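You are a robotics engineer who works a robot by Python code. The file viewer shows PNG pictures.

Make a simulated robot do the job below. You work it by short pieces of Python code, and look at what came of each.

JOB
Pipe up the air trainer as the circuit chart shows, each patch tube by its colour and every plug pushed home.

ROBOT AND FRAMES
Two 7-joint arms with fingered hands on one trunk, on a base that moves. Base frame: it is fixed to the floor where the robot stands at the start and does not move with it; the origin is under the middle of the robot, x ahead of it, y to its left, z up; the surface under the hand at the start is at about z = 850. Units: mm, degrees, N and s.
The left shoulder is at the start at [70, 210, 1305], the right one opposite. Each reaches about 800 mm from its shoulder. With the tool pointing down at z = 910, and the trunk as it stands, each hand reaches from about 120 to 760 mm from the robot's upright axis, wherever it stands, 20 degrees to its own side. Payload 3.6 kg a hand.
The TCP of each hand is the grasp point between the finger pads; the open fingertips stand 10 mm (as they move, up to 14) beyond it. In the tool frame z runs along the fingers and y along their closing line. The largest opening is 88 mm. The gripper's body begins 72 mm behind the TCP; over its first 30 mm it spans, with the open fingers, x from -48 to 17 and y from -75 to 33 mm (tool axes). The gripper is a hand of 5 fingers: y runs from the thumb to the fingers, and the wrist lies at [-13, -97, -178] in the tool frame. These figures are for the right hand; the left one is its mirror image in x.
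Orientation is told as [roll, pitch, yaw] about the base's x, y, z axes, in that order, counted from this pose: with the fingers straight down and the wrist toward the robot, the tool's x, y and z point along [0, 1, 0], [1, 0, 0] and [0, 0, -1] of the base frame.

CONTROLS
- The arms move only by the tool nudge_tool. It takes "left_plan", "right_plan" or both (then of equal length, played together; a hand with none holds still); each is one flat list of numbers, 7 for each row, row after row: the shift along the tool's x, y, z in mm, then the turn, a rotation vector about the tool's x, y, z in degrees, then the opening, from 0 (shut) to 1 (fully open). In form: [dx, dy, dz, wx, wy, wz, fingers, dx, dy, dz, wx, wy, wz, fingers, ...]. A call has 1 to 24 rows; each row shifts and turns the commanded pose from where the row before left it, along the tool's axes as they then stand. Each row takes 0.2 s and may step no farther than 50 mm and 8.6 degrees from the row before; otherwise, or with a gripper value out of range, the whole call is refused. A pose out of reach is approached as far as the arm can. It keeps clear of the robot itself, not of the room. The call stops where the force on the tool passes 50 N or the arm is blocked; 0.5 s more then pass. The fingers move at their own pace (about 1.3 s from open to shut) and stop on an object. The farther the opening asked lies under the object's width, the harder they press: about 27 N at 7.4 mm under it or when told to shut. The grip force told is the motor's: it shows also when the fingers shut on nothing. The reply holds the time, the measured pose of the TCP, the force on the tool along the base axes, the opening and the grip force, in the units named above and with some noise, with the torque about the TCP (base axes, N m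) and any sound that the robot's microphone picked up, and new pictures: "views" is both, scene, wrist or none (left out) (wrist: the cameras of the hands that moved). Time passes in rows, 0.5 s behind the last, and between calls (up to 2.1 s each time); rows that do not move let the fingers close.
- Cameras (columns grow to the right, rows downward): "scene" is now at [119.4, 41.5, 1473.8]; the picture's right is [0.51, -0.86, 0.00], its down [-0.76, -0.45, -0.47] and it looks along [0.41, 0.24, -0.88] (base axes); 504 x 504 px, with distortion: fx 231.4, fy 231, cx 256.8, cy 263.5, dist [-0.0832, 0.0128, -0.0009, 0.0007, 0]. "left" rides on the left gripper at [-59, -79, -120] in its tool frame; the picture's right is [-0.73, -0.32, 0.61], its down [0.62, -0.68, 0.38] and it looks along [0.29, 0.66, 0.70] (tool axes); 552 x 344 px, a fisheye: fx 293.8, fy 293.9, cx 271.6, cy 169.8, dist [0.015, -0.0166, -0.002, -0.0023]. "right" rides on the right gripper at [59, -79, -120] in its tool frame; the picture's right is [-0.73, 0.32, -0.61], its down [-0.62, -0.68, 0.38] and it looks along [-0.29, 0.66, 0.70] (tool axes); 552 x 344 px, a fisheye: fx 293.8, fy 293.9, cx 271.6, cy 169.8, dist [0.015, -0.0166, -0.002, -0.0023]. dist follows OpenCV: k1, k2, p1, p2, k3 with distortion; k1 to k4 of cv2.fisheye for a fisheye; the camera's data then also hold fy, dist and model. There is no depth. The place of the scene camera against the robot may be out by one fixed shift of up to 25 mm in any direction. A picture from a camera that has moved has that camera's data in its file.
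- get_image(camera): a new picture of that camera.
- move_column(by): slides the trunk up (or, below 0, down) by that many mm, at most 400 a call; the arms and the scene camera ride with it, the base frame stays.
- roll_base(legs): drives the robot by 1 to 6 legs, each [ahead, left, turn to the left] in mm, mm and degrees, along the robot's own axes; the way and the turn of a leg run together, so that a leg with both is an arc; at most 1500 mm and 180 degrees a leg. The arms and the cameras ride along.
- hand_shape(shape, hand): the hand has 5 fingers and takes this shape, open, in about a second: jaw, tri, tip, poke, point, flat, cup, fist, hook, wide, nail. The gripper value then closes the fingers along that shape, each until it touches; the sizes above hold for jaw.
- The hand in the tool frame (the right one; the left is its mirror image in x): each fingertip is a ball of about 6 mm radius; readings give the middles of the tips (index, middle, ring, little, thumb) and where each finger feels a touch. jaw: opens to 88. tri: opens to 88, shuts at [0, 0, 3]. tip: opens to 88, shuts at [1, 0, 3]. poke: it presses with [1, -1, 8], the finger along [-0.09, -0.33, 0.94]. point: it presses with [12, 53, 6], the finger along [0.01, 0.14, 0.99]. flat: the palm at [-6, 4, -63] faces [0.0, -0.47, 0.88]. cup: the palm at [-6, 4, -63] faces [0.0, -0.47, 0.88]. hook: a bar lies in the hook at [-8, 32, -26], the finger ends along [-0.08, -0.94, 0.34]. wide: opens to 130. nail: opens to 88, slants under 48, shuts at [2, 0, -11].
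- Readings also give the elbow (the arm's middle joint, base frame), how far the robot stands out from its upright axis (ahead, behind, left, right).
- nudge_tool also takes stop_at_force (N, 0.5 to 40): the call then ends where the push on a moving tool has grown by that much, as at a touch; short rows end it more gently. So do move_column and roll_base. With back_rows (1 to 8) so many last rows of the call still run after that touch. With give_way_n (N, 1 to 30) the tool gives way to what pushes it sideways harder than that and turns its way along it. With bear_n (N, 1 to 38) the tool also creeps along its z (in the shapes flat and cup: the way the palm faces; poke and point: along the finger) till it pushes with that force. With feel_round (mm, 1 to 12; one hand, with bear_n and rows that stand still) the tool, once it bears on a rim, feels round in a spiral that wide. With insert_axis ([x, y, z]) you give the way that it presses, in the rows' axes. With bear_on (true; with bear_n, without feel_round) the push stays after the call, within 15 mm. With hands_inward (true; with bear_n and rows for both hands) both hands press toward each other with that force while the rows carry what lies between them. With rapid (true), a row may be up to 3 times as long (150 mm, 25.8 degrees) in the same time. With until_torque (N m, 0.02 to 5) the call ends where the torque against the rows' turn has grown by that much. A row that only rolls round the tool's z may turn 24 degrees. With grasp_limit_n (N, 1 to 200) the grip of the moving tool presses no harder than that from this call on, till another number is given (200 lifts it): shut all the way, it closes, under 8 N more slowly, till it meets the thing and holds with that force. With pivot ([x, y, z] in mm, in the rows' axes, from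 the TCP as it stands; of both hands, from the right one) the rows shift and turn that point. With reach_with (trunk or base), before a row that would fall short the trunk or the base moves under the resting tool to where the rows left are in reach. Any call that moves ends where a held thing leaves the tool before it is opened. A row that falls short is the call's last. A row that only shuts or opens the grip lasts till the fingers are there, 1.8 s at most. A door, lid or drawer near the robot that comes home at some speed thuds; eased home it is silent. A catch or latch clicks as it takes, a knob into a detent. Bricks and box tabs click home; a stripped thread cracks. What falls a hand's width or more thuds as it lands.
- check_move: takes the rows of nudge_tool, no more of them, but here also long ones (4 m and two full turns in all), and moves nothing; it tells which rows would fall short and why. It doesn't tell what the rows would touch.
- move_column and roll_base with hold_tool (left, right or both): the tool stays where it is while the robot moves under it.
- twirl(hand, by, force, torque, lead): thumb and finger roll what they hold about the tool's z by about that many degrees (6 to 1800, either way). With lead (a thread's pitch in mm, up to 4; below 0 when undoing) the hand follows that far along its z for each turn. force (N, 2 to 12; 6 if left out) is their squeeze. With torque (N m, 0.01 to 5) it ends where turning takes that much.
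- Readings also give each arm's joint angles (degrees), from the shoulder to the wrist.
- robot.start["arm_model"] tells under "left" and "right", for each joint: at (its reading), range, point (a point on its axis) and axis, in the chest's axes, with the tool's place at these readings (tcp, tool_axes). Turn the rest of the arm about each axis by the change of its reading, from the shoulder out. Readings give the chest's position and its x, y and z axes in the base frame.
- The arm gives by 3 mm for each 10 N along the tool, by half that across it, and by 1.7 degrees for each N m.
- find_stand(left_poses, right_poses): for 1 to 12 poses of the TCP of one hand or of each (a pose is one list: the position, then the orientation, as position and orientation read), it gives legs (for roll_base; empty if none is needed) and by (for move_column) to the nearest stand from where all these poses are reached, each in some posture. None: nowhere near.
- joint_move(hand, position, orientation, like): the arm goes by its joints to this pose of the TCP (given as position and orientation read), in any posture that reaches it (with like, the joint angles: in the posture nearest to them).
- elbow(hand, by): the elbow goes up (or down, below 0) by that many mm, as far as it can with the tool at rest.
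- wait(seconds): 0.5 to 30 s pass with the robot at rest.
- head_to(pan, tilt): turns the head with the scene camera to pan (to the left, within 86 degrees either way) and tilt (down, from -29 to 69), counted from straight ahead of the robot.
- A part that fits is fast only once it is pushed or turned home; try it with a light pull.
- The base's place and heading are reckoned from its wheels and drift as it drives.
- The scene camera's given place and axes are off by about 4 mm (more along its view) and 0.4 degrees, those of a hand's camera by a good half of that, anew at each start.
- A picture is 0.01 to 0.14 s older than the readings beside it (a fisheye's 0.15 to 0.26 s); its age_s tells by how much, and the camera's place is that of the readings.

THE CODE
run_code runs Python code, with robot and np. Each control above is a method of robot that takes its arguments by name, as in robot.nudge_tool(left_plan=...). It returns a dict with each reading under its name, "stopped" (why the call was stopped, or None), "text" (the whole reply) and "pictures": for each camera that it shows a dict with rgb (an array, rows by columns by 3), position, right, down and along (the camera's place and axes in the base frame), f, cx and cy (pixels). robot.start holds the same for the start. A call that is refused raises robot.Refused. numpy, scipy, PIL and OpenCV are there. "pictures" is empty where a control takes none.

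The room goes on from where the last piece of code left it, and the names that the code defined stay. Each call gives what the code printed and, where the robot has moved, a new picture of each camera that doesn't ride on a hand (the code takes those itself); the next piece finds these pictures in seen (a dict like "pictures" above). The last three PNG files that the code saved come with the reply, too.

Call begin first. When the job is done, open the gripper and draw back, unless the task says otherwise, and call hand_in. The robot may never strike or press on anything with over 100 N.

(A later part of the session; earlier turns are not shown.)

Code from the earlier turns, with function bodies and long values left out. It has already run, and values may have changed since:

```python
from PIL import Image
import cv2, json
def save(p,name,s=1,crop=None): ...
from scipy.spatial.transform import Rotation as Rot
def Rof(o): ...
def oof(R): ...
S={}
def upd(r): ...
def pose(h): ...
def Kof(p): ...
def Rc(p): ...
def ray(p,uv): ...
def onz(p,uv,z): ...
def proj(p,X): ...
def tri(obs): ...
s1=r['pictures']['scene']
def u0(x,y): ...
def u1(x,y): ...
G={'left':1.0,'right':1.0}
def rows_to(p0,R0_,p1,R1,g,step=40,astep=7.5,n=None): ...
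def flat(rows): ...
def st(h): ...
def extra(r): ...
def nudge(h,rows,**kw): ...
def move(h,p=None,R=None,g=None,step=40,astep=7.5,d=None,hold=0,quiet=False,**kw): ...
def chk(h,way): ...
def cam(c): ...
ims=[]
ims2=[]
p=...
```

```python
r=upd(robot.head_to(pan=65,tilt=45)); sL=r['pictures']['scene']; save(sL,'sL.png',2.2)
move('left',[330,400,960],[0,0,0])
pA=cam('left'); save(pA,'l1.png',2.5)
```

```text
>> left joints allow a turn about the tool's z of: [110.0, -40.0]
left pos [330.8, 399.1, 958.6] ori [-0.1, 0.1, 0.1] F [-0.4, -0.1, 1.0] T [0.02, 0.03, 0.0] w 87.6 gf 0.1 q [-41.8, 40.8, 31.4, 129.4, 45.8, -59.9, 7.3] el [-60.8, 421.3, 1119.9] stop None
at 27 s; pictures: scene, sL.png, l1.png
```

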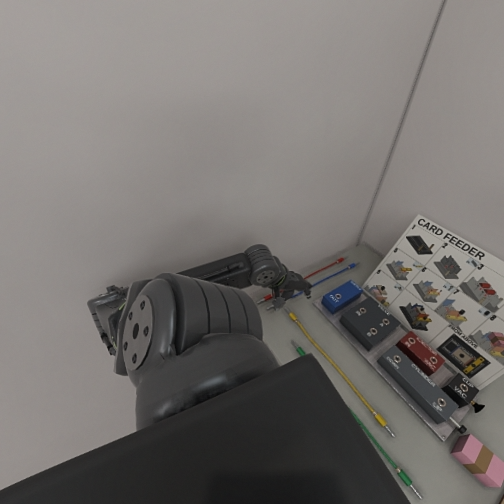

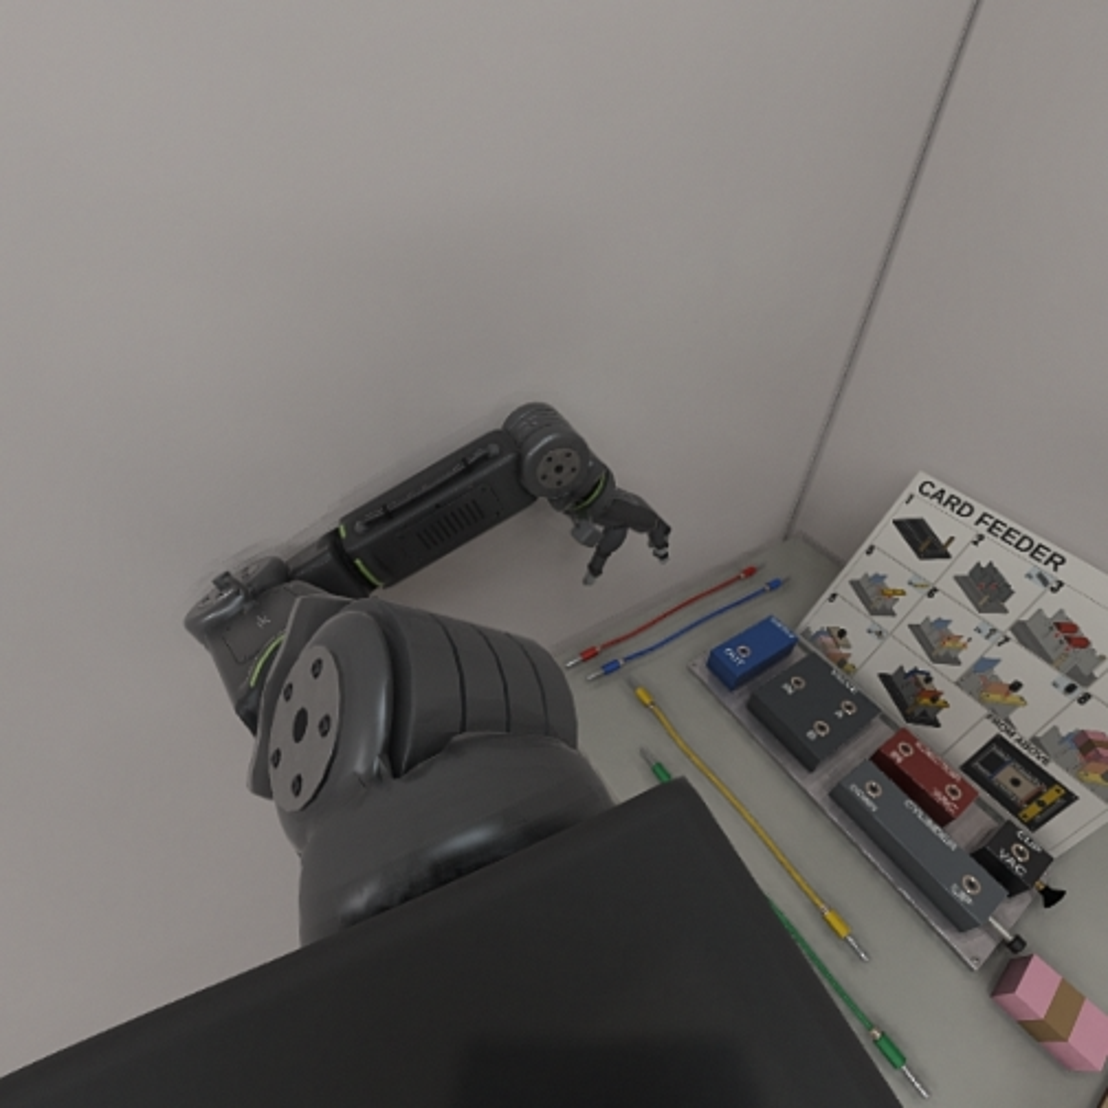

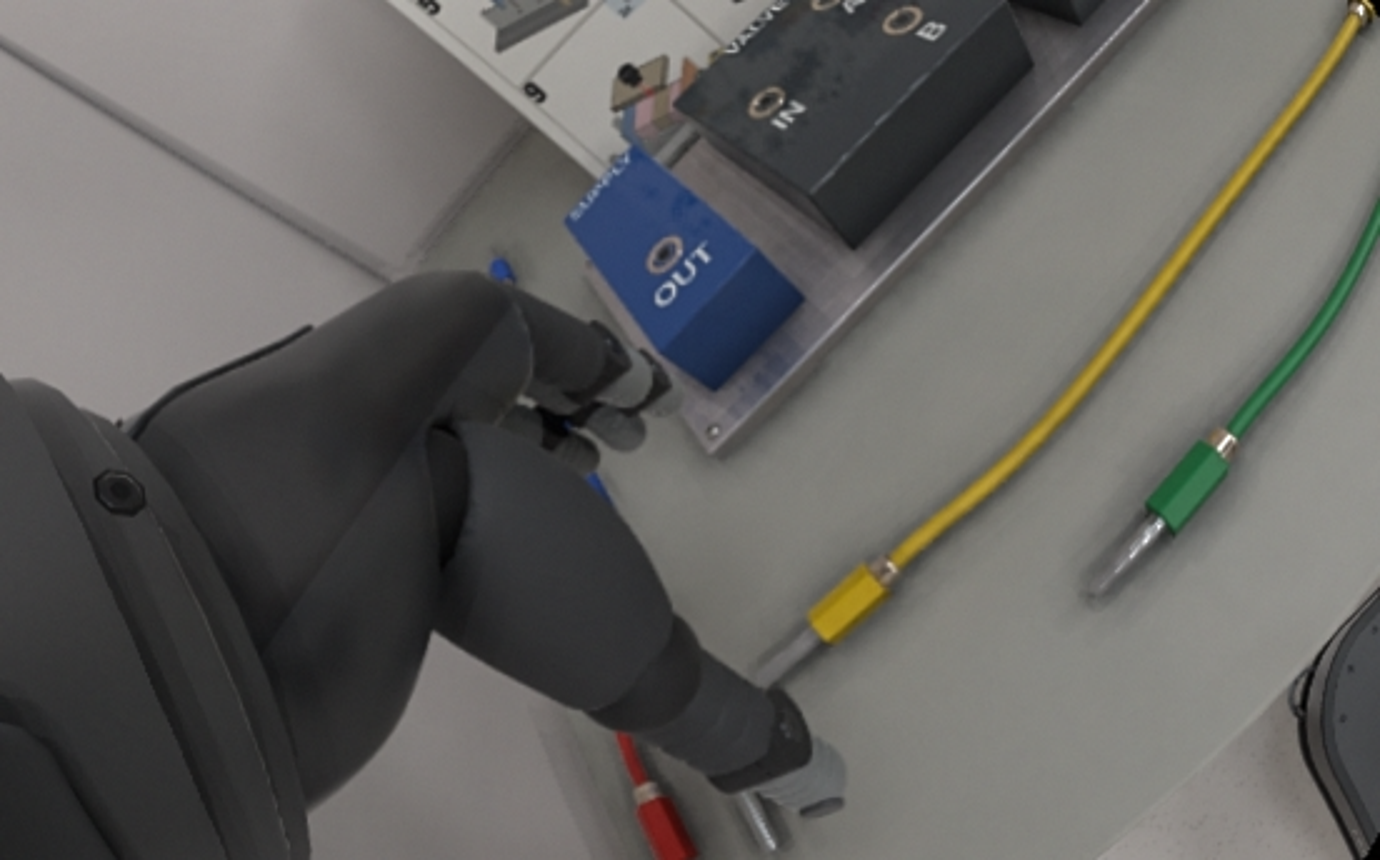

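```python
l0=robot.start['pictures'].get('left')
def uu(x,y,s): return ((x+.5)/s-.5,(y+.5)/s-.5)
print('corner',onz(sL,uu(787,540,2.2),850),'table left edge',onz(sL,[uu(560,645,2.2),uu(700,578,2.2)],850))
print('left cam: corner',onz(pA,uu(392,280,2.5),850),'edge',onz(pA,[uu(540,715,2.5),uu(600,850,2.5)],850),'front',onz(pA,[uu(1100,855,2.5),uu(1370,595,2.5)],850))
Q=[]
for P,o in [([400,330,1000],[0,0,0]),([470,300,1020],[0,5,0]),([480,240,1020],[0,0,-20]),([420,330,1080],[0,0,-20])]:
    move('left',P,o,hold=1); Q.append(cam('left'))
def sheet(ps,name,s=1.5,cols=2):
    ims=[cv2.resize(p['rgb'] if isinstance(p,dict) else p,None,fx=s,fy=s,interpolation=cv2.INTER_CUBIC) for p in ps]
    while len(ims)%cols: ims.append(ims[0]*0)
    Image.fromarray(np.vstack([np.hstack(ims[i:i+cols]) for i in range(0,len(ims),cols)])).save(name)
sheet(Q,'q.png')
```

```text
corner [815.81 596.17 850.  ] table left edge [[298.08 550.87 850.  ]
 [592.68 581.75 850.  ]]
left cam: corner [840.73 631.27 850.  ] edge [[387.79 559.26 850.  ]
 [318.04 547.8  850.  ]] front [[235.42 377.17 850.  ]
 [246.07 270.49 850.  ]]
  >> left joints allow a turn about the tool's z of: [100.0, -20.0]
left pos [400.8, 328.9, 1001.9] ori [0.3, -0.3, -0.5] F [0.1, -0.2, -0.5] T [-0.01, 0.03, -0.04] w 87.6 gf 0.1 q [-19.4, 53.9, 9.5, 132.7, 37.6, -70.4, 29.8] el [36.9, 460.6, 1128.8] stop None
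  >> left joints allow a turn about the tool's z of: [100.0, -10.0]
left pos [470.3, 301.5, 1021.4] ori [-0.1, 5.1, 0.3] F [0.7, -1.1, 0.5] T [0.01, -0.02, -0.02] w 87.6 gf 0.0 q [16.7, 58.8, -20.5, 120.5, 44.1, -78.0, 37.4] el [142.7, 467.4, 1151.3] stop None
  >> left joints allow a turn about the tool's z of: [140.0, -30.0]
left pos [479.6, 240.7, 1017.8] ori [0.2, -0.1, -19.9] F [0.8, 0.5, -1.1] T [-0.03, -0.01, 0.01] w 87.6 gf 0.0 q [22.0, 57.1, -29.6, 120.9, 47.1, -67.8, 23.9] el [160.7, 458.3, 1149.2] stop None
  >> left joints allow a turn about the tool's z of: [130.0, -30.0] | the left forearm leant on something, up to 69 N | hardest press of base, trunk or arm so far: 43 N | stops so far: 1 | stopped in row 4 (left hand): the arm was blocked; the commanded pose is now the measured one
STOPPED stopped in row 4 (left hand): the arm was blocked; the commanded pose is now the measured one
left pos [447.6, 272.4, 1048.2] ori [0.4, -0.4, -19.6] F [-0.5, 0.8, 0.1] T [0.03, -0.02, 0.02] w 87.7 gf 0.1 q [14.2, 70.2, -21.5, 126.8, 55.8, -61.9, 25.1] el [123.6, 491.9, 1202.9] stop stopped in row 4 (left hand): the arm was blocked; the commanded pose is now the measured one
at 33 s; hardest press of base, trunk or arm so far: 43 N; pictures: scene, q.png
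```

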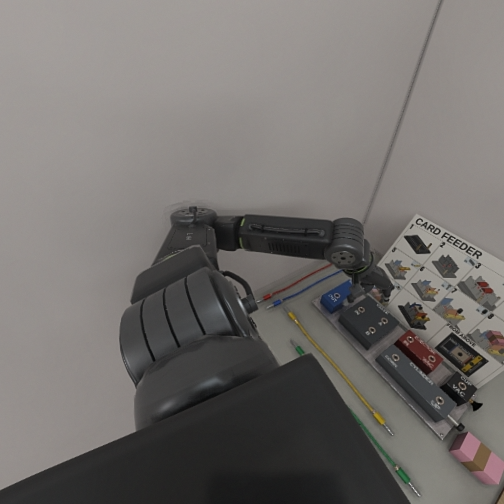

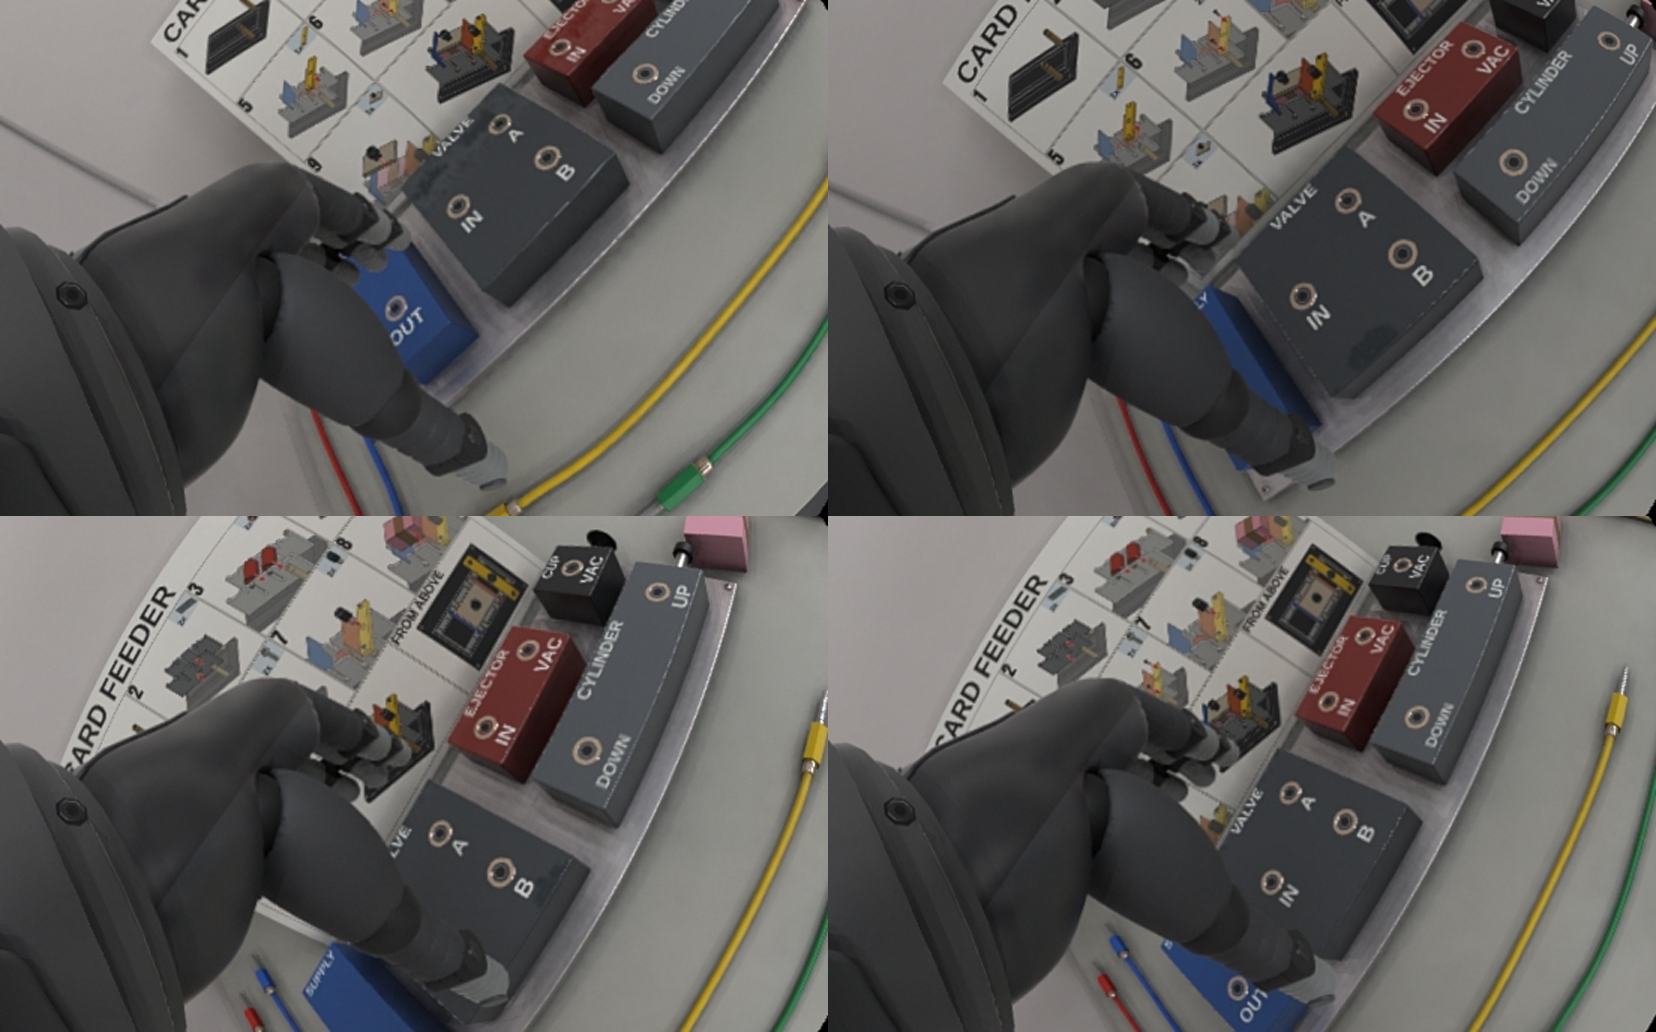

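```python
print(S['stands out'])
move('left',[480,230,1020],[0,0,-20],step=15)
print(S['stands out'])
r=upd(robot.elbow(hand='left',by=-60)); extra(r); st('left'); print(S['stands out'])
```

```text
[514.0, 267.0, 567.0, 550.0]
  >> left joints allow a turn about the tool's z of: [130.0, -30.0] | the left forearm leant on something, up to 22 N | hardest press of base, trunk or arm so far: 43 N | stops so far: 2 | stopped in row 2 (left hand): the arm was blocked (forearm on something outside); the commanded pose is now the measured one
STOPPED stopped in row 2 (left hand): the arm was blocked (forearm on something outside); the commanded pose is now the measured one
left pos [451.9, 271.7, 1046.1] ori [0.3, -0.4, -19.7] F [-0.4, -1.1, -0.2] T [-0.03, 0.02, 0.01] w 87.7 gf 0.0 q [14.6, 69.6, -21.8, 126.4, 55.6, -62.2, 24.7] el [130.8, 493.9, 1200.1] stop stopped in row 2 (left hand): the arm was blocked (forearm on something outside); the commanded pose is now the measured one
[516.0, 267.0, 567.0, 549.0]
  >> the left forearm leant on something, up to 16 N | hardest press of base, trunk or arm so far: 43 N | stops so far: 2
left pos [450.4, 273.4, 1044.8] ori [0.1, -0.3, -19.9] F [0.4, 0.0, 0.3] T [0.0, 0.01, 0.03] w 87.7 gf 0.1 q [7.1, 57.0, -7.7, 126.5, 52.6, -73.3, 16.2] el [124.1, 467.5, 1139.8] stop None
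[516.0, 267.0, 544.0, 546.0]
at 35 s; hardest press of base, trunk or arm so far: 43 N; pictures: scene
```

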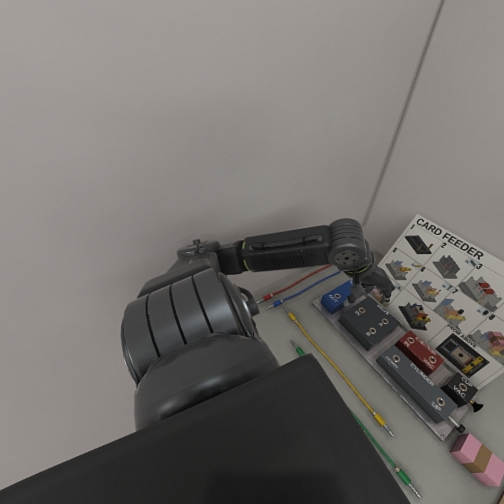

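```python
print('foot',onz(s1,[u1(380,1205),u1(200,1215)],20),'base front',onz(s1,[u1(700,1115),u1(520,1190),u1(750,1160)],250))
r=upd(robot.roll_base(legs=[[10,-80,0]])); extra(r); print(S['robot x, y, heading'],S['stands out']); st('left'); st('right')
r=upd(robot.head_to(pan=10,tilt=60))
```

```text
foot [[292.83 457.64  20.  ]
 [380.93 802.85  20.  ]] base front [[ 217.24 -166.93  250.  ]
 [ 218.5   156.25  250.  ]
 [ 126.78 -220.29  250.  ]]
  >> hardest press of base, trunk or arm so far: 43 N | stops so far: 2
[9.7, -79.9, -0.2] [516.0, 267.0, 542.0, 548.0]
left pos [461.4, 192.0, 1045.7] ori [0.2, -0.2, -19.9] F [0.5, 0.9, 0.3] T [0.02, -0.03, 0.0] w 87.7 gf 0.1 q [7.2, 57.0, -7.9, 126.5, 52.6, -73.3, 16.3] el [129.6, 382.6, 1138.6] stop None
right pos [440.1, -286.7, 1101.1] ori [0.5, 0.2, -0.4] F [0.2, -0.3, 0.1] T [0.02, 0.01, 0.02] w 13.2 gf 0.1 q [102.1, 66.5, -109.3, 139.4, -130.0, 72.1, -98.4] el [223.9, -561.3, 1328.2] stop None
at 38 s; hardest press of base, trunk or arm so far: 43 N; pictures: scene
```

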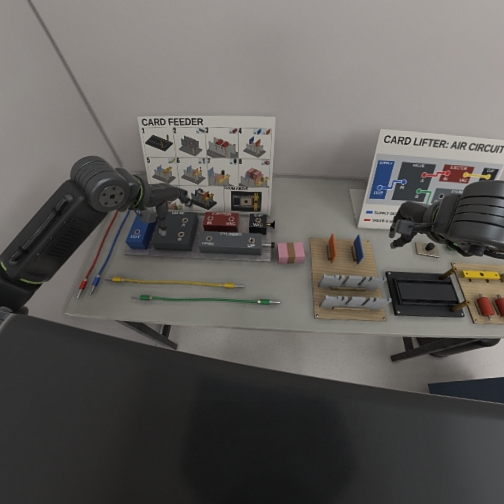

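```python
from scipy.optimize import least_squares
AM=robot.start['arm_model']
def fk_chest(h,q):
    m=AM[h]; Rm=np.eye(3); t=np.zeros(3); pts=[]
    for i in range(7):
        a=np.array(m['axis'][i]); c=np.array(m['point'][i]); pts.append(Rm@c+t)
        Ri=Rot.from_rotvec(a/np.linalg.norm(a)*np.radians(q[i]-m['at'][i])).as_matrix()
        t=Rm@(c-Ri@c)+t; Rm=Rm@Ri
    return Rm@np.array(m['tcp'])+t, Rm@np.array(m['tool_axes']).T, np.array(pts)
def chest(): return np.array(S['chest position']),np.array(S['chest axes']).T
def fk(h,q,ch=None):
    c,C=ch or chest(); p,R,pts=fk_chest(h,q); return C@p+c,C@R,pts@C.T+c
for h in('left','right'):
    p,R,pts=fk(h,S[h+'_joint angles']); print(p,S[h+'_position'],oof(R),pts[3],S[h+'_elbow'])
def ik(h,P,R,ch=None,q0=None,n=6,seed=0):
    rg=np.array(AM[h]['range']); mid=rg.mean(1); half=(rg[:,1]-rg[:,0])/2; rs=np.random.RandomState(seed); out=[]
    def res(q):
        p,Rr,pts=fk(h,q,ch); m=np.maximum(0,np.abs(q-mid)-(half-25))
        return np.r_[p-P,np.degrees(Rot.from_matrix(Rr.T@R).as_rotvec())*3,m*0.1,(q-(mid if q0 is None else q0))*0.003]
    starts=[np.array(q0,float)] if q0 is not None else [np.array([20,30,-20,100,0,-30,0.])]+[mid+half*rs.uniform(-.6,.6,7) for _ in range(n-1)]
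    for s in starts:
        o=least_squares(res,np.clip(s,rg[:,0]+1,rg[:,1]-1),bounds=(rg[:,0],rg[:,1]),max_nfev=60)
        out.append((o.cost,o.x,np.linalg.norm(o.fun[:6]),(half-np.abs(o.x-mid)).min()))
    out.sort(key=lambda x:x[0]); return out[0][1:]
def az(a): return np.array([np.cos(np.radians(a)),np.sin(np.radians(a)),0])
UP=np.array([0,0,1.])
def Rgrip(h,a,lean,t,mode='pen'):
    # a: plug direction (tube->tip); lean: unit vector normal to a, toward the side where the hand is
    a=np.array(a,float);a/=np.linalg.norm(a); l=np.array(lean,float); l=l-a*(l@a); l/=np.linalg.norm(l)
    t=np.radians(t); z=np.sin(t)*a-np.cos(t)*l; x=np.cos(t)*a+np.sin(t)*l
    if (h=='left')!=(mode=='dagger'): x=-x
    return np.array([x,np.cross(z,x),z]).T
def mkch(x,y,hd,z): return np.array([x,y,z],float),Rot.from_euler('z',hd,degrees=True).as_matrix()
PORT0=dict(OUT=(530,398),IN=(562,320),A=(598,255),B=(541,249),EIN=(622,172),EVAC=(630,103),UP=(556,21),CUP=(640,15))
import time;t0=time.time()
ch=mkch(10,-80,20,1220)
for h,leans in(('left',(187,220,250)),('right',(187,150))):
  for la in leans:
    for n in('OUT','A','EVAC','CUP'):
        R=Rgrip(h,-UP,az(la),40); P=np.r_[PORT0[n],905]
        q,e,m=ik(h,P,R,ch,n=3); print(h,la,n,oof(R).round(),'err %.1f marg %.0f'%(e,m),q.round(),fk(h,q,ch)[2][3].round())
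print(time.time()-t0)
```

```text
[ 458.24  192.29 1047.93] [461.3, 194.3, 1044.9] [  0.12  -0.47 -19.88] [ 129.93  382.4  1141.14] [129.6, 382.6, 1138.6]
[ 436.75 -286.19 1102.4 ] [439.5, -284.2, 1101.1] [ 0.39  0.09 -0.4 ] [ 224.69 -564.19 1326.93] [226.3, -563.4, 1325.0]
left 187 OUT [ 50.   0. -83.] err 0.0 marg 34 [ 57.  47. -68.  58. -47.  47.  37.] [ 120.  399. 1106.]
left 187 A [ 50.   0. -83.] err 0.0 marg 52 [ 64.  35. -80.  66. -58.  29.  57.] [ 178.  364. 1106.]
left 187 EVAC [ 50.   0. -83.] err 0.0 marg 36 [ 48.  13. -53.  69.  68. -38. -92.] [ 210.  265. 1031.]
left 187 CUP [ 50.   0. -83.] err 0.0 marg 26 [ 50.   3. -59.  65.  56. -35. -79.] [ 235.  217. 1035.]
left 220 OUT [ 50.   0. -50.] err 0.0 marg 55 [ 41.  48. -51.  84.  58. -26. -60.] [  79.  394. 1067.]
left 220 A [ 50.   0. -50.] err 0.0 marg 43 [ 43.  28. -52.  83.  27. -38. -38.] [ 155.  324. 1028.]
left 220 EVAC [ 50.   0. -50.] err 0.0 marg 29 [ 43.   6. -53.  76.   7. -46. -28.] [ 207.  223. 1006.]
left 220 CUP [ 50.   0. -50.] err 0.0 marg 23 [ 62.  -0. -86.  67.   9. -47.   6.] [ 268.  203. 1079.]
left 250 OUT [ 50.   0. -20.] err 0.0 marg 30 [ 34.  34. -39.  88.   6. -51. -15.] [ 105.  343. 1013.]
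left 250 A [ 50.   0. -20.] err 0.0 marg 24 [ 32.   2. -28.  78. -18. -57. -24.] [177. 198. 974.]
left 250 EVAC [ 50.   0. -20.] err 0.1 marg 12 [ 59.  -2. -79.  62.  -1. -69.  19.] [ 265.  192. 1068.]
left 250 CUP [ 50.   0. -20.] err 0.1 marg 4 [ 66. -19. -95.  43.  10. -66.  29.] [ 287.  107. 1107.]
right 187 OUT [-50.   0.  97.] err 41.2 marg 0 [ 65. -23. -90.  32.  16. -23.  -0.] [ 327.  -34. 1107.]
right 187 A [-50.   0.  97.] err 0.0 marg 22 [ 65.  -1. -87.  56.  21. -32.  -7.] [ 397. -129. 1095.]
right 187 EVAC [-50.   0.  97.] err 0.0 marg 42 [ 44.  22. -56.  84.  26. -39. -39.] [ 380. -269. 1020.]
right 187 CUP [-50.   0.  97.] err 0.0 marg 45 [ 40.  36. -53.  93.  35. -36. -44.] [ 371. -346. 1030.]
right 150 OUT [-50.   0.  60.] err 90.4 marg 0 [ 65. -23. -90.  40.   4. -48.  30.] [ 326.  -34. 1105.]
right 150 A [-50.   0.  60.] err 6.3 marg 0 [ 66. -23. -90.  28.   9. -54.  24.] [ 329.  -33. 1112.]
right 150 EVAC [-50.   0.  60.] err 0.0 marg 18 [ 35.  -2. -40.  76. -23. -63. -12.] [ 319. -163.  983.]
right 150 CUP [-50.   0.  60.] err 0.0 marg 21 [ 23.   0. -23.  91. -20. -60. -31.] [ 277. -199.  947.]
6.500678777694702
at 38 s; hardest press of base, trunk or arm so far: 43 N; pictures: none, as the robot has not moved
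```

```python
r=upd(robot.roll_base(legs=[[0,0,20]])); extra(r); print(S['robot x, y, heading'],S['stands out'])
r=upd(robot.move_column(by=-70)); extra(r); st('left'); st('right'); print(S['chest position'])
r=upd(robot.head_to(pan=5,tilt=52))
r=upd(robot.hand_shape(shape='tip',hand='left'))
save(cam('scene'),'s.png',2)
```

```text
>> hardest press of base, trunk or arm so far: 43 N | stops so far: 2
[11.4, -80.0, 19.9] [516.0, 267.0, 544.0, 546.0]
  >> hardest press of base, trunk or arm so far: 43 N | stops so far: 2
left pos [338.9, 332.6, 976.0] ori [0.1, -0.3, 0.2] F [0.0, -1.7, 1.0] T [0.02, 0.02, 0.0] w 87.7 gf 0.1 q [7.3, 56.8, -7.9, 126.5, 52.5, -73.4, 16.2] el [-40.6, 398.7, 1069.9] stop None
right pos [482.7, -124.6, 1032.3] ori [0.3, 0.2, 19.7] F [0.7, -0.4, 0.1] T [0.01, -0.01, 0.02] w 13.2 gf 0.1 q [101.8, 66.6, -109.0, 139.4, -130.1, 72.2, -98.5] el [379.9, -456.1, 1257.5] stop None
[12.2, -80.3, 1236.0]
at 44 s; hardest press of base, trunk or arm so far: 43 N; pictures: scene, s.png
```

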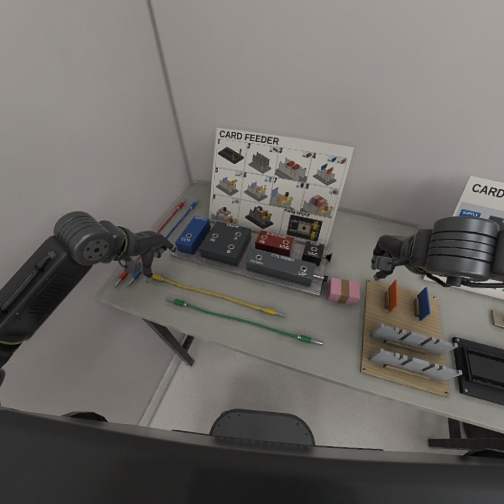

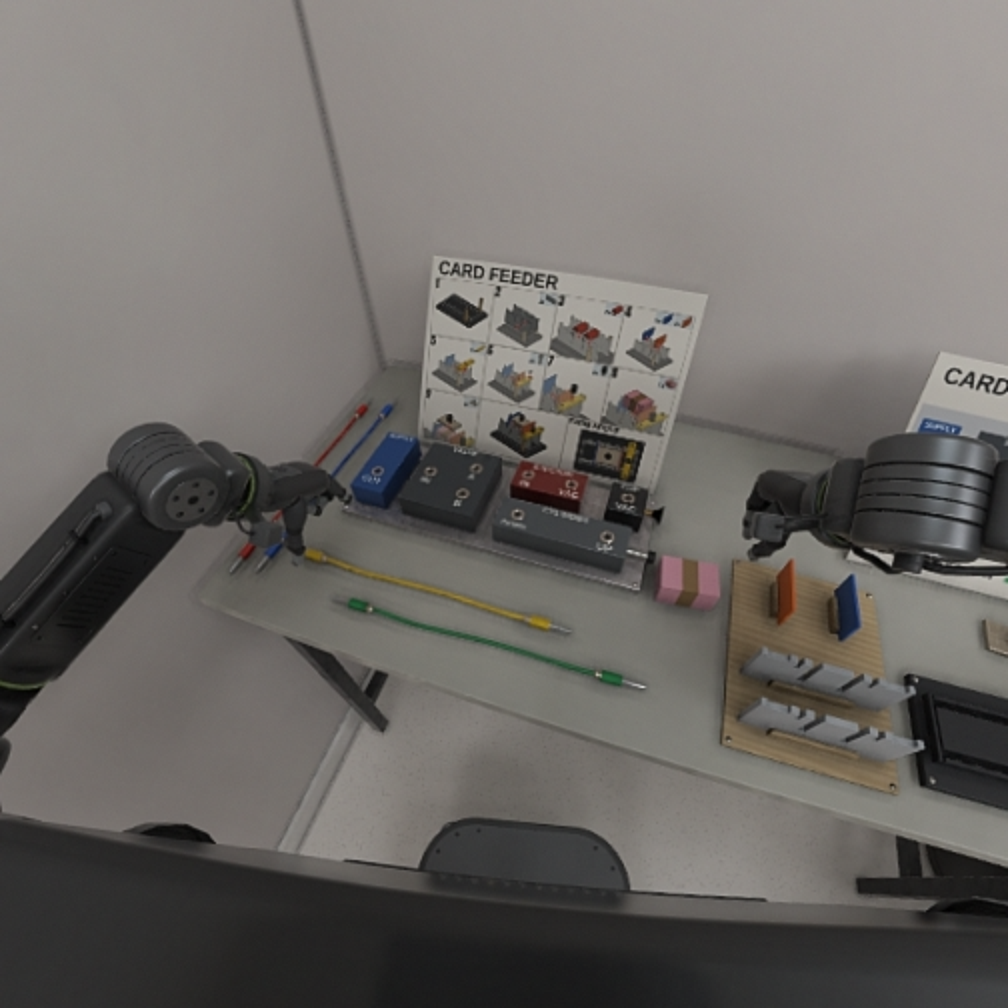

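```python
def wallgap():
    p,R,pts=fk('left',S['left_joint angles']); e=np.array(S['left_elbow'])
    f=lambda x:567+0.12*(x[0]-130)-x[1]
    return round(f(e)-75),round(f(pts[5])-60)
def st(h):
    print(h,'pos',S[h+'_position'],'ori',S[h+'_orientation'],'F',S[h+'_contact_force'],'w',S[h+'_grip_width'],'gf',S[h+'_finger_force'],'q',np.round(S[h+'_joint angles']).astype(int),'el',np.round(S[h+'_elbow']).astype(int),('wall',wallgap()) if h=='left' else '')
def extra(r):
    out=[]
    for l in r['text'].split('\n'):
        k=l.split(':')[0]
        if k in robot.start or k.startswith(('hardest','stops so far')) or 'joints allow' in k: continue
        out.append(l)
    if out: print('  >>',' | '.join(out))
def shot(c,w=0.6):
    if w: upd(robot.wait(seconds=w))
    p=cam(c); p['tool']={h:pose(h) for h in('left','right')}; p['cam']=c; return p
SV=[]
G['left']=0.35
for P,o in [([400,310,990],[0,0,0]),([450,230,990],[0,0,-20]),([500,130,990],[0,0,-20]),([540,60,980],[25,0,-40]),([570,130,970],[50,0,-60]),([520,330,970],[50,0,-60])]:
    r=move('left',P,o)
    if r['stopped']: break
    SV.append(shot('left'))
sheet(SV,'q.png',1.4)
```

```text
left pos [400.6, 310.8, 987.9] ori [0.0, -0.1, 0.3] F [-0.1, 0.2, -0.3] w 38.3 gf 0.0 q [ 30  53 -28 119  50 -76  22] el [  34  404 1080] ('wall', (77, 208))
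left pos [451.2, 231.0, 992.2] ori [0.0, 0.2, -20.1] F [-0.1, -1.0, -0.1] w 28.8 gf 0.1 q [ 50  47 -51 111  60 -70  12] el [ 106  402 1105] ('wall', (88, 262))
left pos [497.9, 126.5, 989.6] ori [0.3, 0.3, -20.1] F [0.1, 0.2, -0.6] w 28.8 gf 0.1 q [ 60  31 -64 105  51 -71  25] el [ 188  350 1109] ('wall', (149, 373))
left pos [541.5, 63.8, 979.1] ori [24.9, -0.1, -39.8] F [0.9, 0.0, -0.4] w 28.8 gf 0.1 q [ 65  18 -76  99  35 -68  11] el [ 237  300 1112] ('wall', (204, 468))
left pos [568.6, 129.1, 969.0] ori [50.2, 0.2, -60.0] F [0.1, 0.2, 0.0] w 28.8 gf 0.0 q [ 64  31 -83 101  22 -43  -8] el [ 195  349 1119] ('wall', (150, 393))
left pos [522.3, 330.6, 970.5] ori [50.1, 0.0, -60.0] F [0.7, -0.7, -0.5] w 28.8 gf 0.1 q [ 77  57 -98  98  51 -15 -30] el [  96  432 1187] ('wall', (56, 185))
at 57 s; hardest press of base, trunk or arm so far: 43 N; pictures: scene, q.png
```

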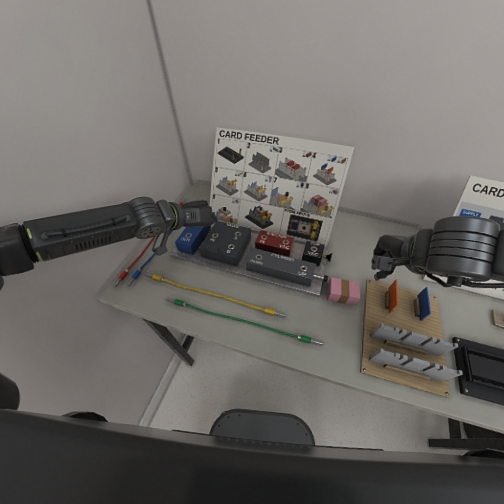

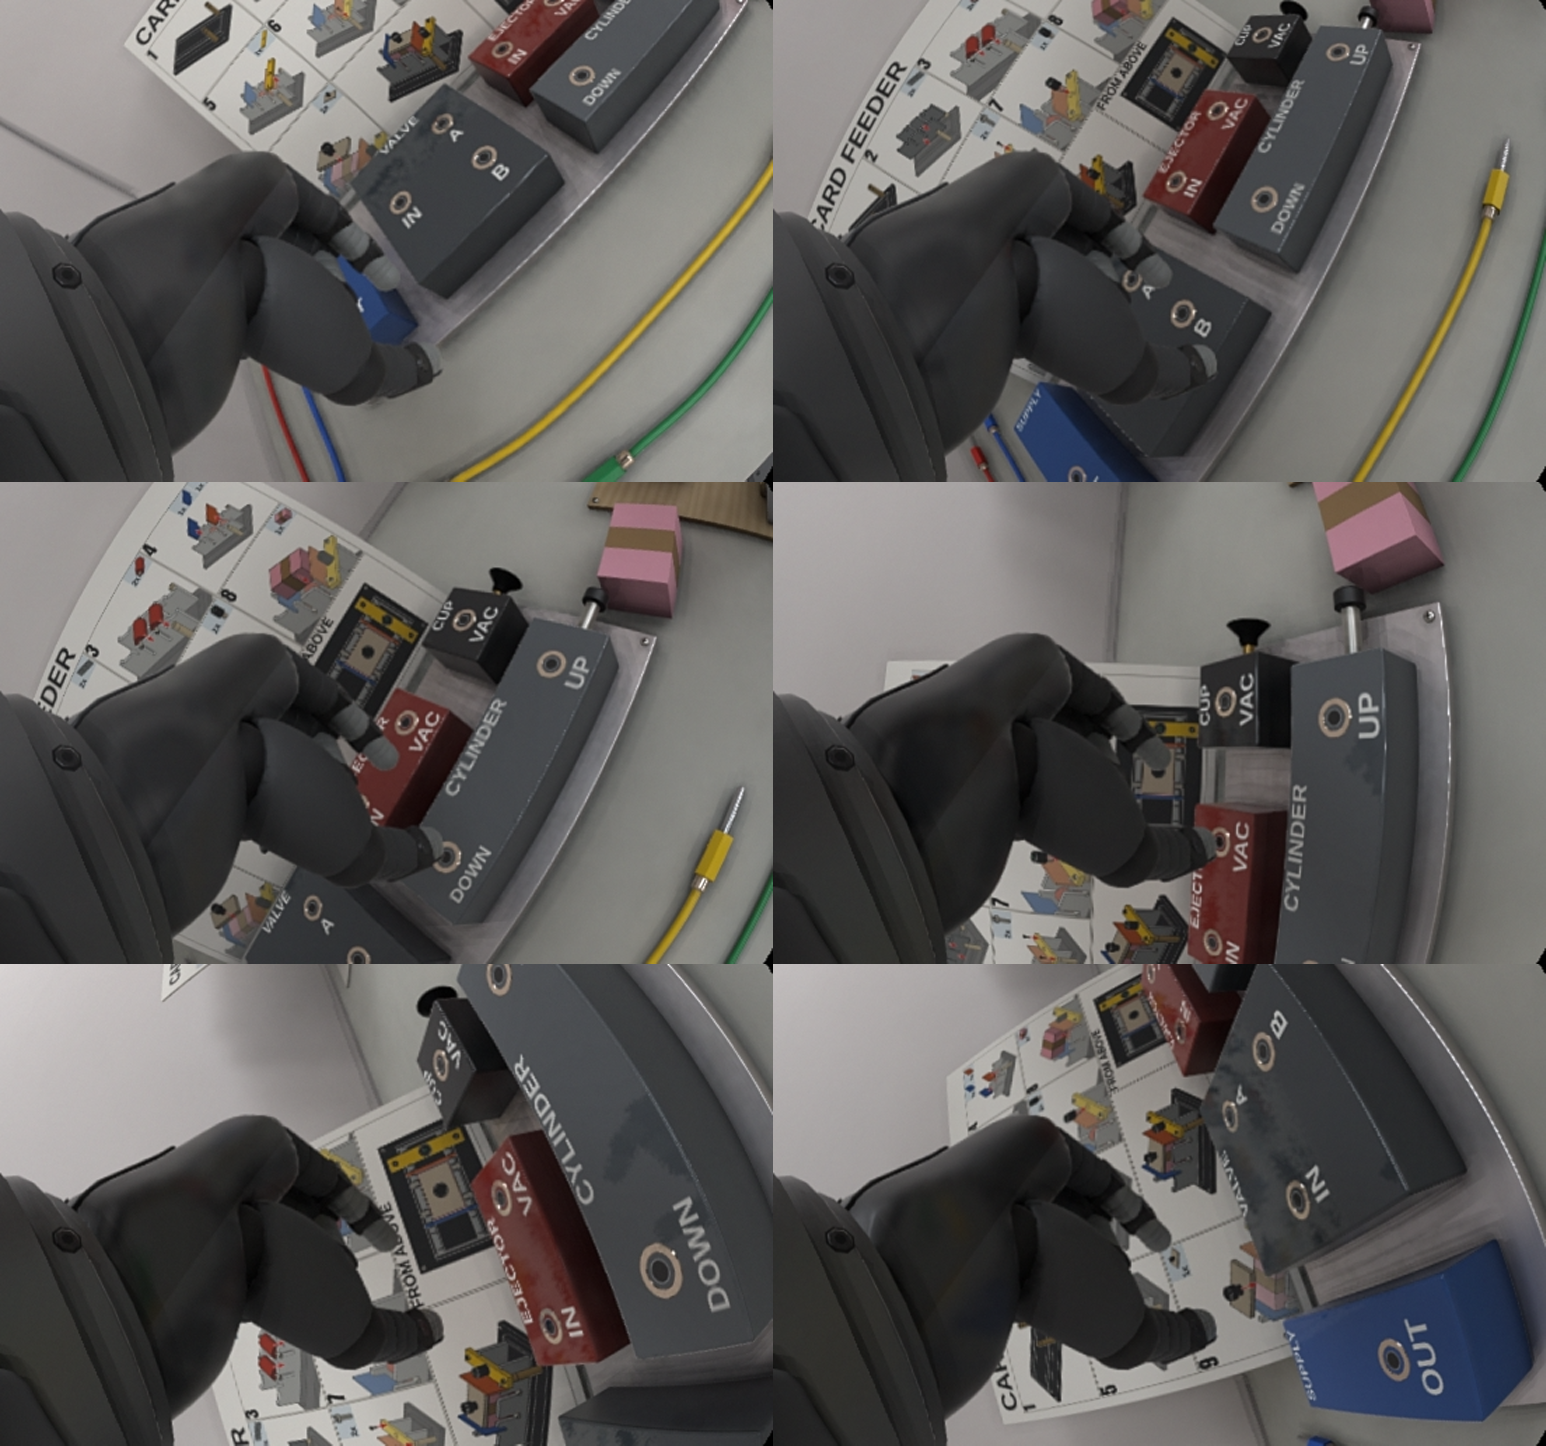

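```python
man={'IN':[(0,400,203),(5,1298,1200)],'A':[(0,443,124),(2,312,908),(5,1231,1115)],'B':[(0,484,158),(1,1183,314),(5,1264,1053)],
'EIN':[(0,501,51),(1,1176,182),(3,1213,943),(4,551,1329)],'EVAC':[(1,1218,109),(2,406,722),(4,501,1198)],'DOWN':[(0,581,76),(1,1264,200),(4,661,1271)],
'UP':[(1,1338,52),(2,551,664),(3,1334,718)],'CUP':[(1,1261,33),(2,463,620),(3,1225,701),(4,441,1065)],'OUT':[(1,1077,477),(5,1394,1360)]}
PORT={}
for n,l in man.items():
    X,e=tri([(SV[i],uu(x-773*(i%2),y-482*(i//2),1.4)) for i,x,y in l]); PORT[n]=X; print(n,X,e)
move('left',[400,330,1000],[20,0,-20])
G['right']=0.35
for P,o in [([500,-20,1010],[0,0,40]),([520,40,990],[-25,0,70]),([500,130,990],[-25,0,80])]:
    r=move('right',P,o)
    if r['stopped']: break
    SV.append(shot('right'))
sheet(SV[6:],'q.png',1.4)
```

```text
IN [538.34 314.1  895.06] [0.5, 0.5]
A [568.77 252.02 898.16] [1.4, 0.8, 1.0]
B [517.08 244.63 895.11] [0.1, 1.2, 1.2]
EIN [587.61 173.56 899.91] [1.4, 2.3, 0.5, 1.7]
EVAC [596.04 104.9  899.83] [2.1, 0.4, 2.4]
DOWN [509.83 154.89 900.96] [1.1, 1.1, 1.4]
UP [523.39  27.48 903.33] [0.5, 0.8, 0.5]
CUP [607.15  20.6  899.41] [2.7, 0.6, 1.0, 2.3]
OUT [506.09 394.07 891.24] [1.3, 1.3]
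left pos [398.1, 330.3, 1000.8] ori [20.0, 0.2, -19.9] F [-0.3, 1.0, 0.6] w 28.8 gf 0.2 q [ 72  70 -82 122  51 -54  16] el [  28  443 1198] ('wall', (37, 212))
right pos [500.5, -21.0, 1008.8] ori [-0.1, 0.1, 39.9] F [0.0, 0.3, -0.5] w 31.0 gf 0.1 q [  99   48 -110  125 -128   59 -110] el [ 431 -377 1259] 
right pos [520.5, 40.9, 991.2] ori [-25.2, 0.0, 70.1] F [-0.1, -0.3, 0.0] w 31.0 gf 0.1 q [  99   33 -116  116 -140   55 -133] el [ 451 -299 1266] 
right pos [499.1, 127.6, 989.9] ori [-24.9, 0.2, 79.8] F [0.0, 0.2, -0.1] w 31.0 gf 0.0 q [  98   20 -113  105 -135   49 -139] el [ 451 -231 1264]
at 66 s; hardest press of base, trunk or arm so far: 43 N; pictures: scene, q.png
```

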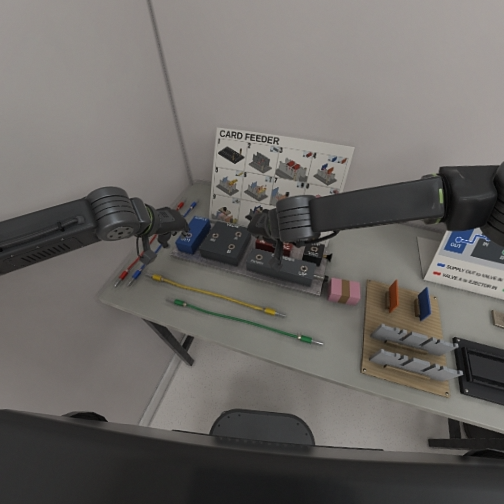

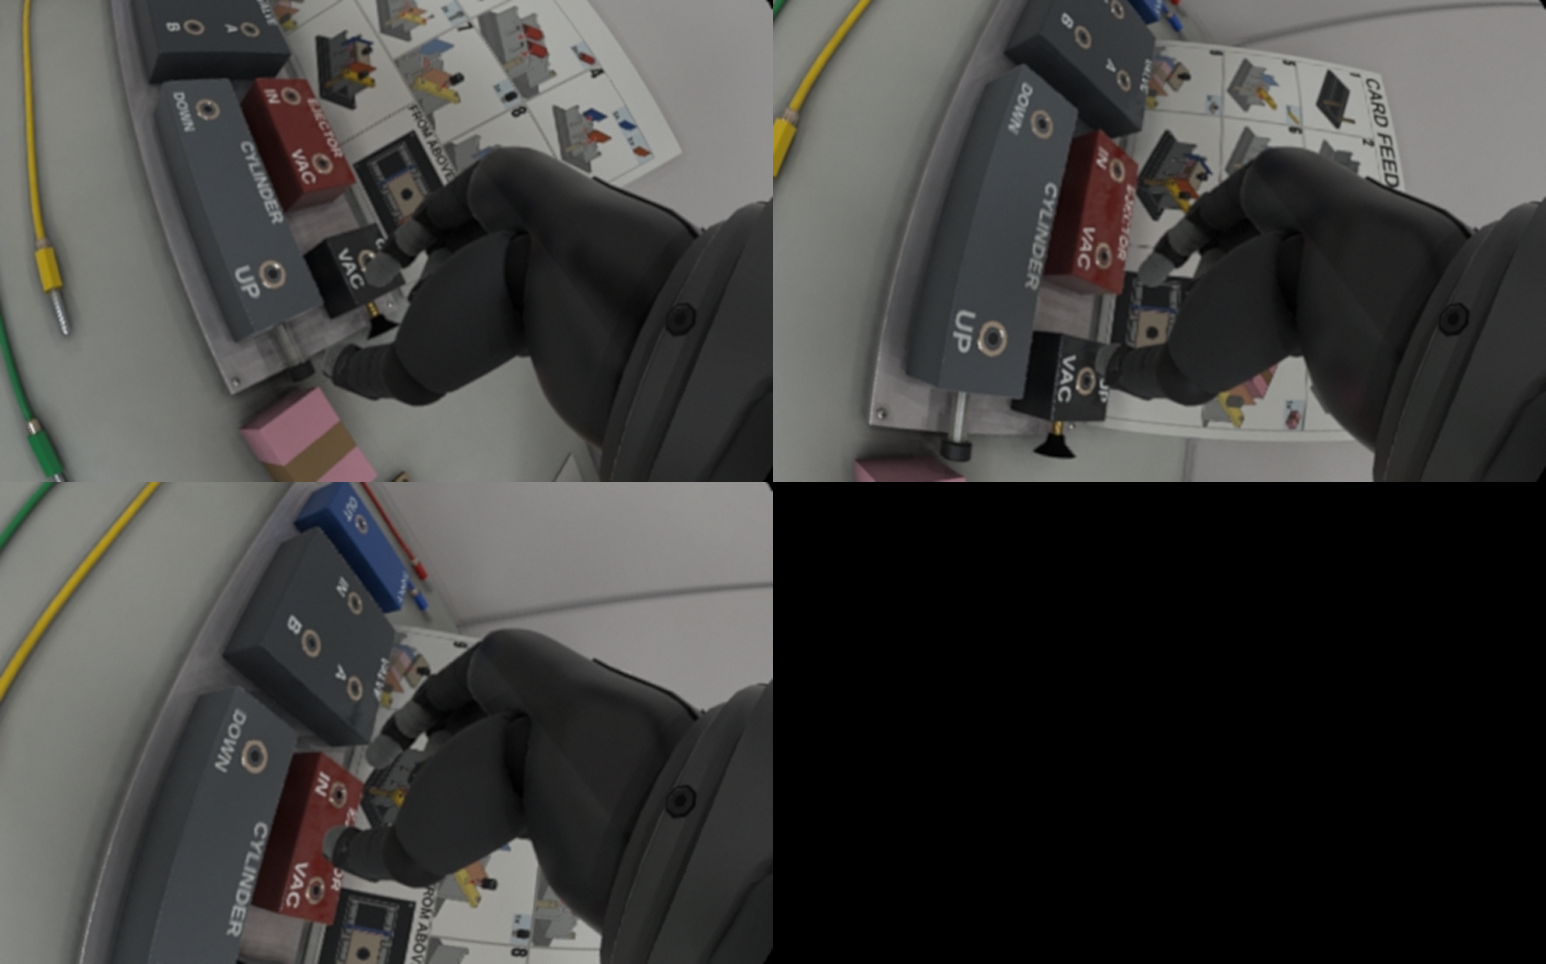

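```python
def rect(p,X,half=16,res=0.25,e1=(1,0,0),e2=(0,1,0)):
    g=np.arange(-half,half+1e-6,res); a,b=np.meshgrid(g,g)
    W=np.array(X)+a.reshape(-1,1)*np.array(e1)+b.reshape(-1,1)*np.array(e2); u=proj(p,W).reshape(len(g),len(g),2).astype(np.float32)
    return cv2.remap(p['rgb'],u[...,0],u[...,1],cv2.INTER_CUBIC),g
def ring(p,X,half=16):
    u=proj(p,X)
    if not(8<u[0]<544 and 8<u[1]<336): return None
    im,g=rect(p,X,half); f=im.astype(np.float32); v=np.minimum(f[...,0],f[...,1]*1.3)
    gg=np.arange(-9.5,9.51,.25); a,b=np.meshgrid(gg,gg); rr=np.hypot(a,b)
    T=cv2.GaussianBlur(((rr>4.3)&(rr<7.5)).astype(np.float32),(0,0),2)
    m=cv2.matchTemplate(np.minimum(v,np.percentile(v,95)),T,cv2.TM_CCOEFF_NORMED); _,sc,_,loc=cv2.minMaxLoc(m)
    d=np.array([g[loc[0]]+9.5,g[loc[1]]+9.5,0]); return proj(p,np.array(X)+d),sc,d,im
tiles=[];OBS=[]
for i,p in enumerate(SV):
    for n,X in PORT.items():
        o=ring(p,X)
        if o is None or o[1]<0.55: continue
        uv,sc,d,im=o; im=im.copy(); c=((d[:2]+16)*4).astype(int); cv2.circle(im,tuple(int(x) for x in c),30,(0,255,0),1); cv2.putText(im,f'{i}{n} {sc:.2f}',(0,12),0,.45,(255,255,0),1); tiles.append(im); OBS.append((i,n,uv,sc))
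sheet(tiles,'t.png',1.2,10)
```

```text
Traceback (most recent call last):
  File "code16", line 20, in <module>
    sheet(tiles,'t.png',1.2,10)
    ~~~~~^^^^^^^^^^^^^^^^^^^^^^
  File "code9", line 12, in sheet
    Image.fromarray(np.vstack([np.hstack(ims[i:i+cols]) for i in range(0,len(ims),cols)])).save(name)
                    ~~~~~~~~~^^^^^^^^^^^^^^^^^^^^^^^^^^^^^^^^^^^^^^^^^^^^^^^^^^^^^^^^^^^^
ValueError: need at least one array to concatenate
at 66 s; hardest press of base, trunk or arm so far: 43 N; pictures: none, as the robot has not moved
```

```python
tiles=[]
for i,p in enumerate(SV):
    for n,X in PORT.items():
        o=ring(p,X)
        if o is None: continue
        uv,sc,d,im=o; im=im.copy(); cv2.putText(im,f'{i}{n} {sc:.2f}',(0,12),0,.45,(255,255,0),1); tiles.append(im)
sheet(tiles,'t.png',1.2,10)
```

```text
at 66 s; hardest press of base, trunk or arm so far: 43 N; pictures: t.png
```

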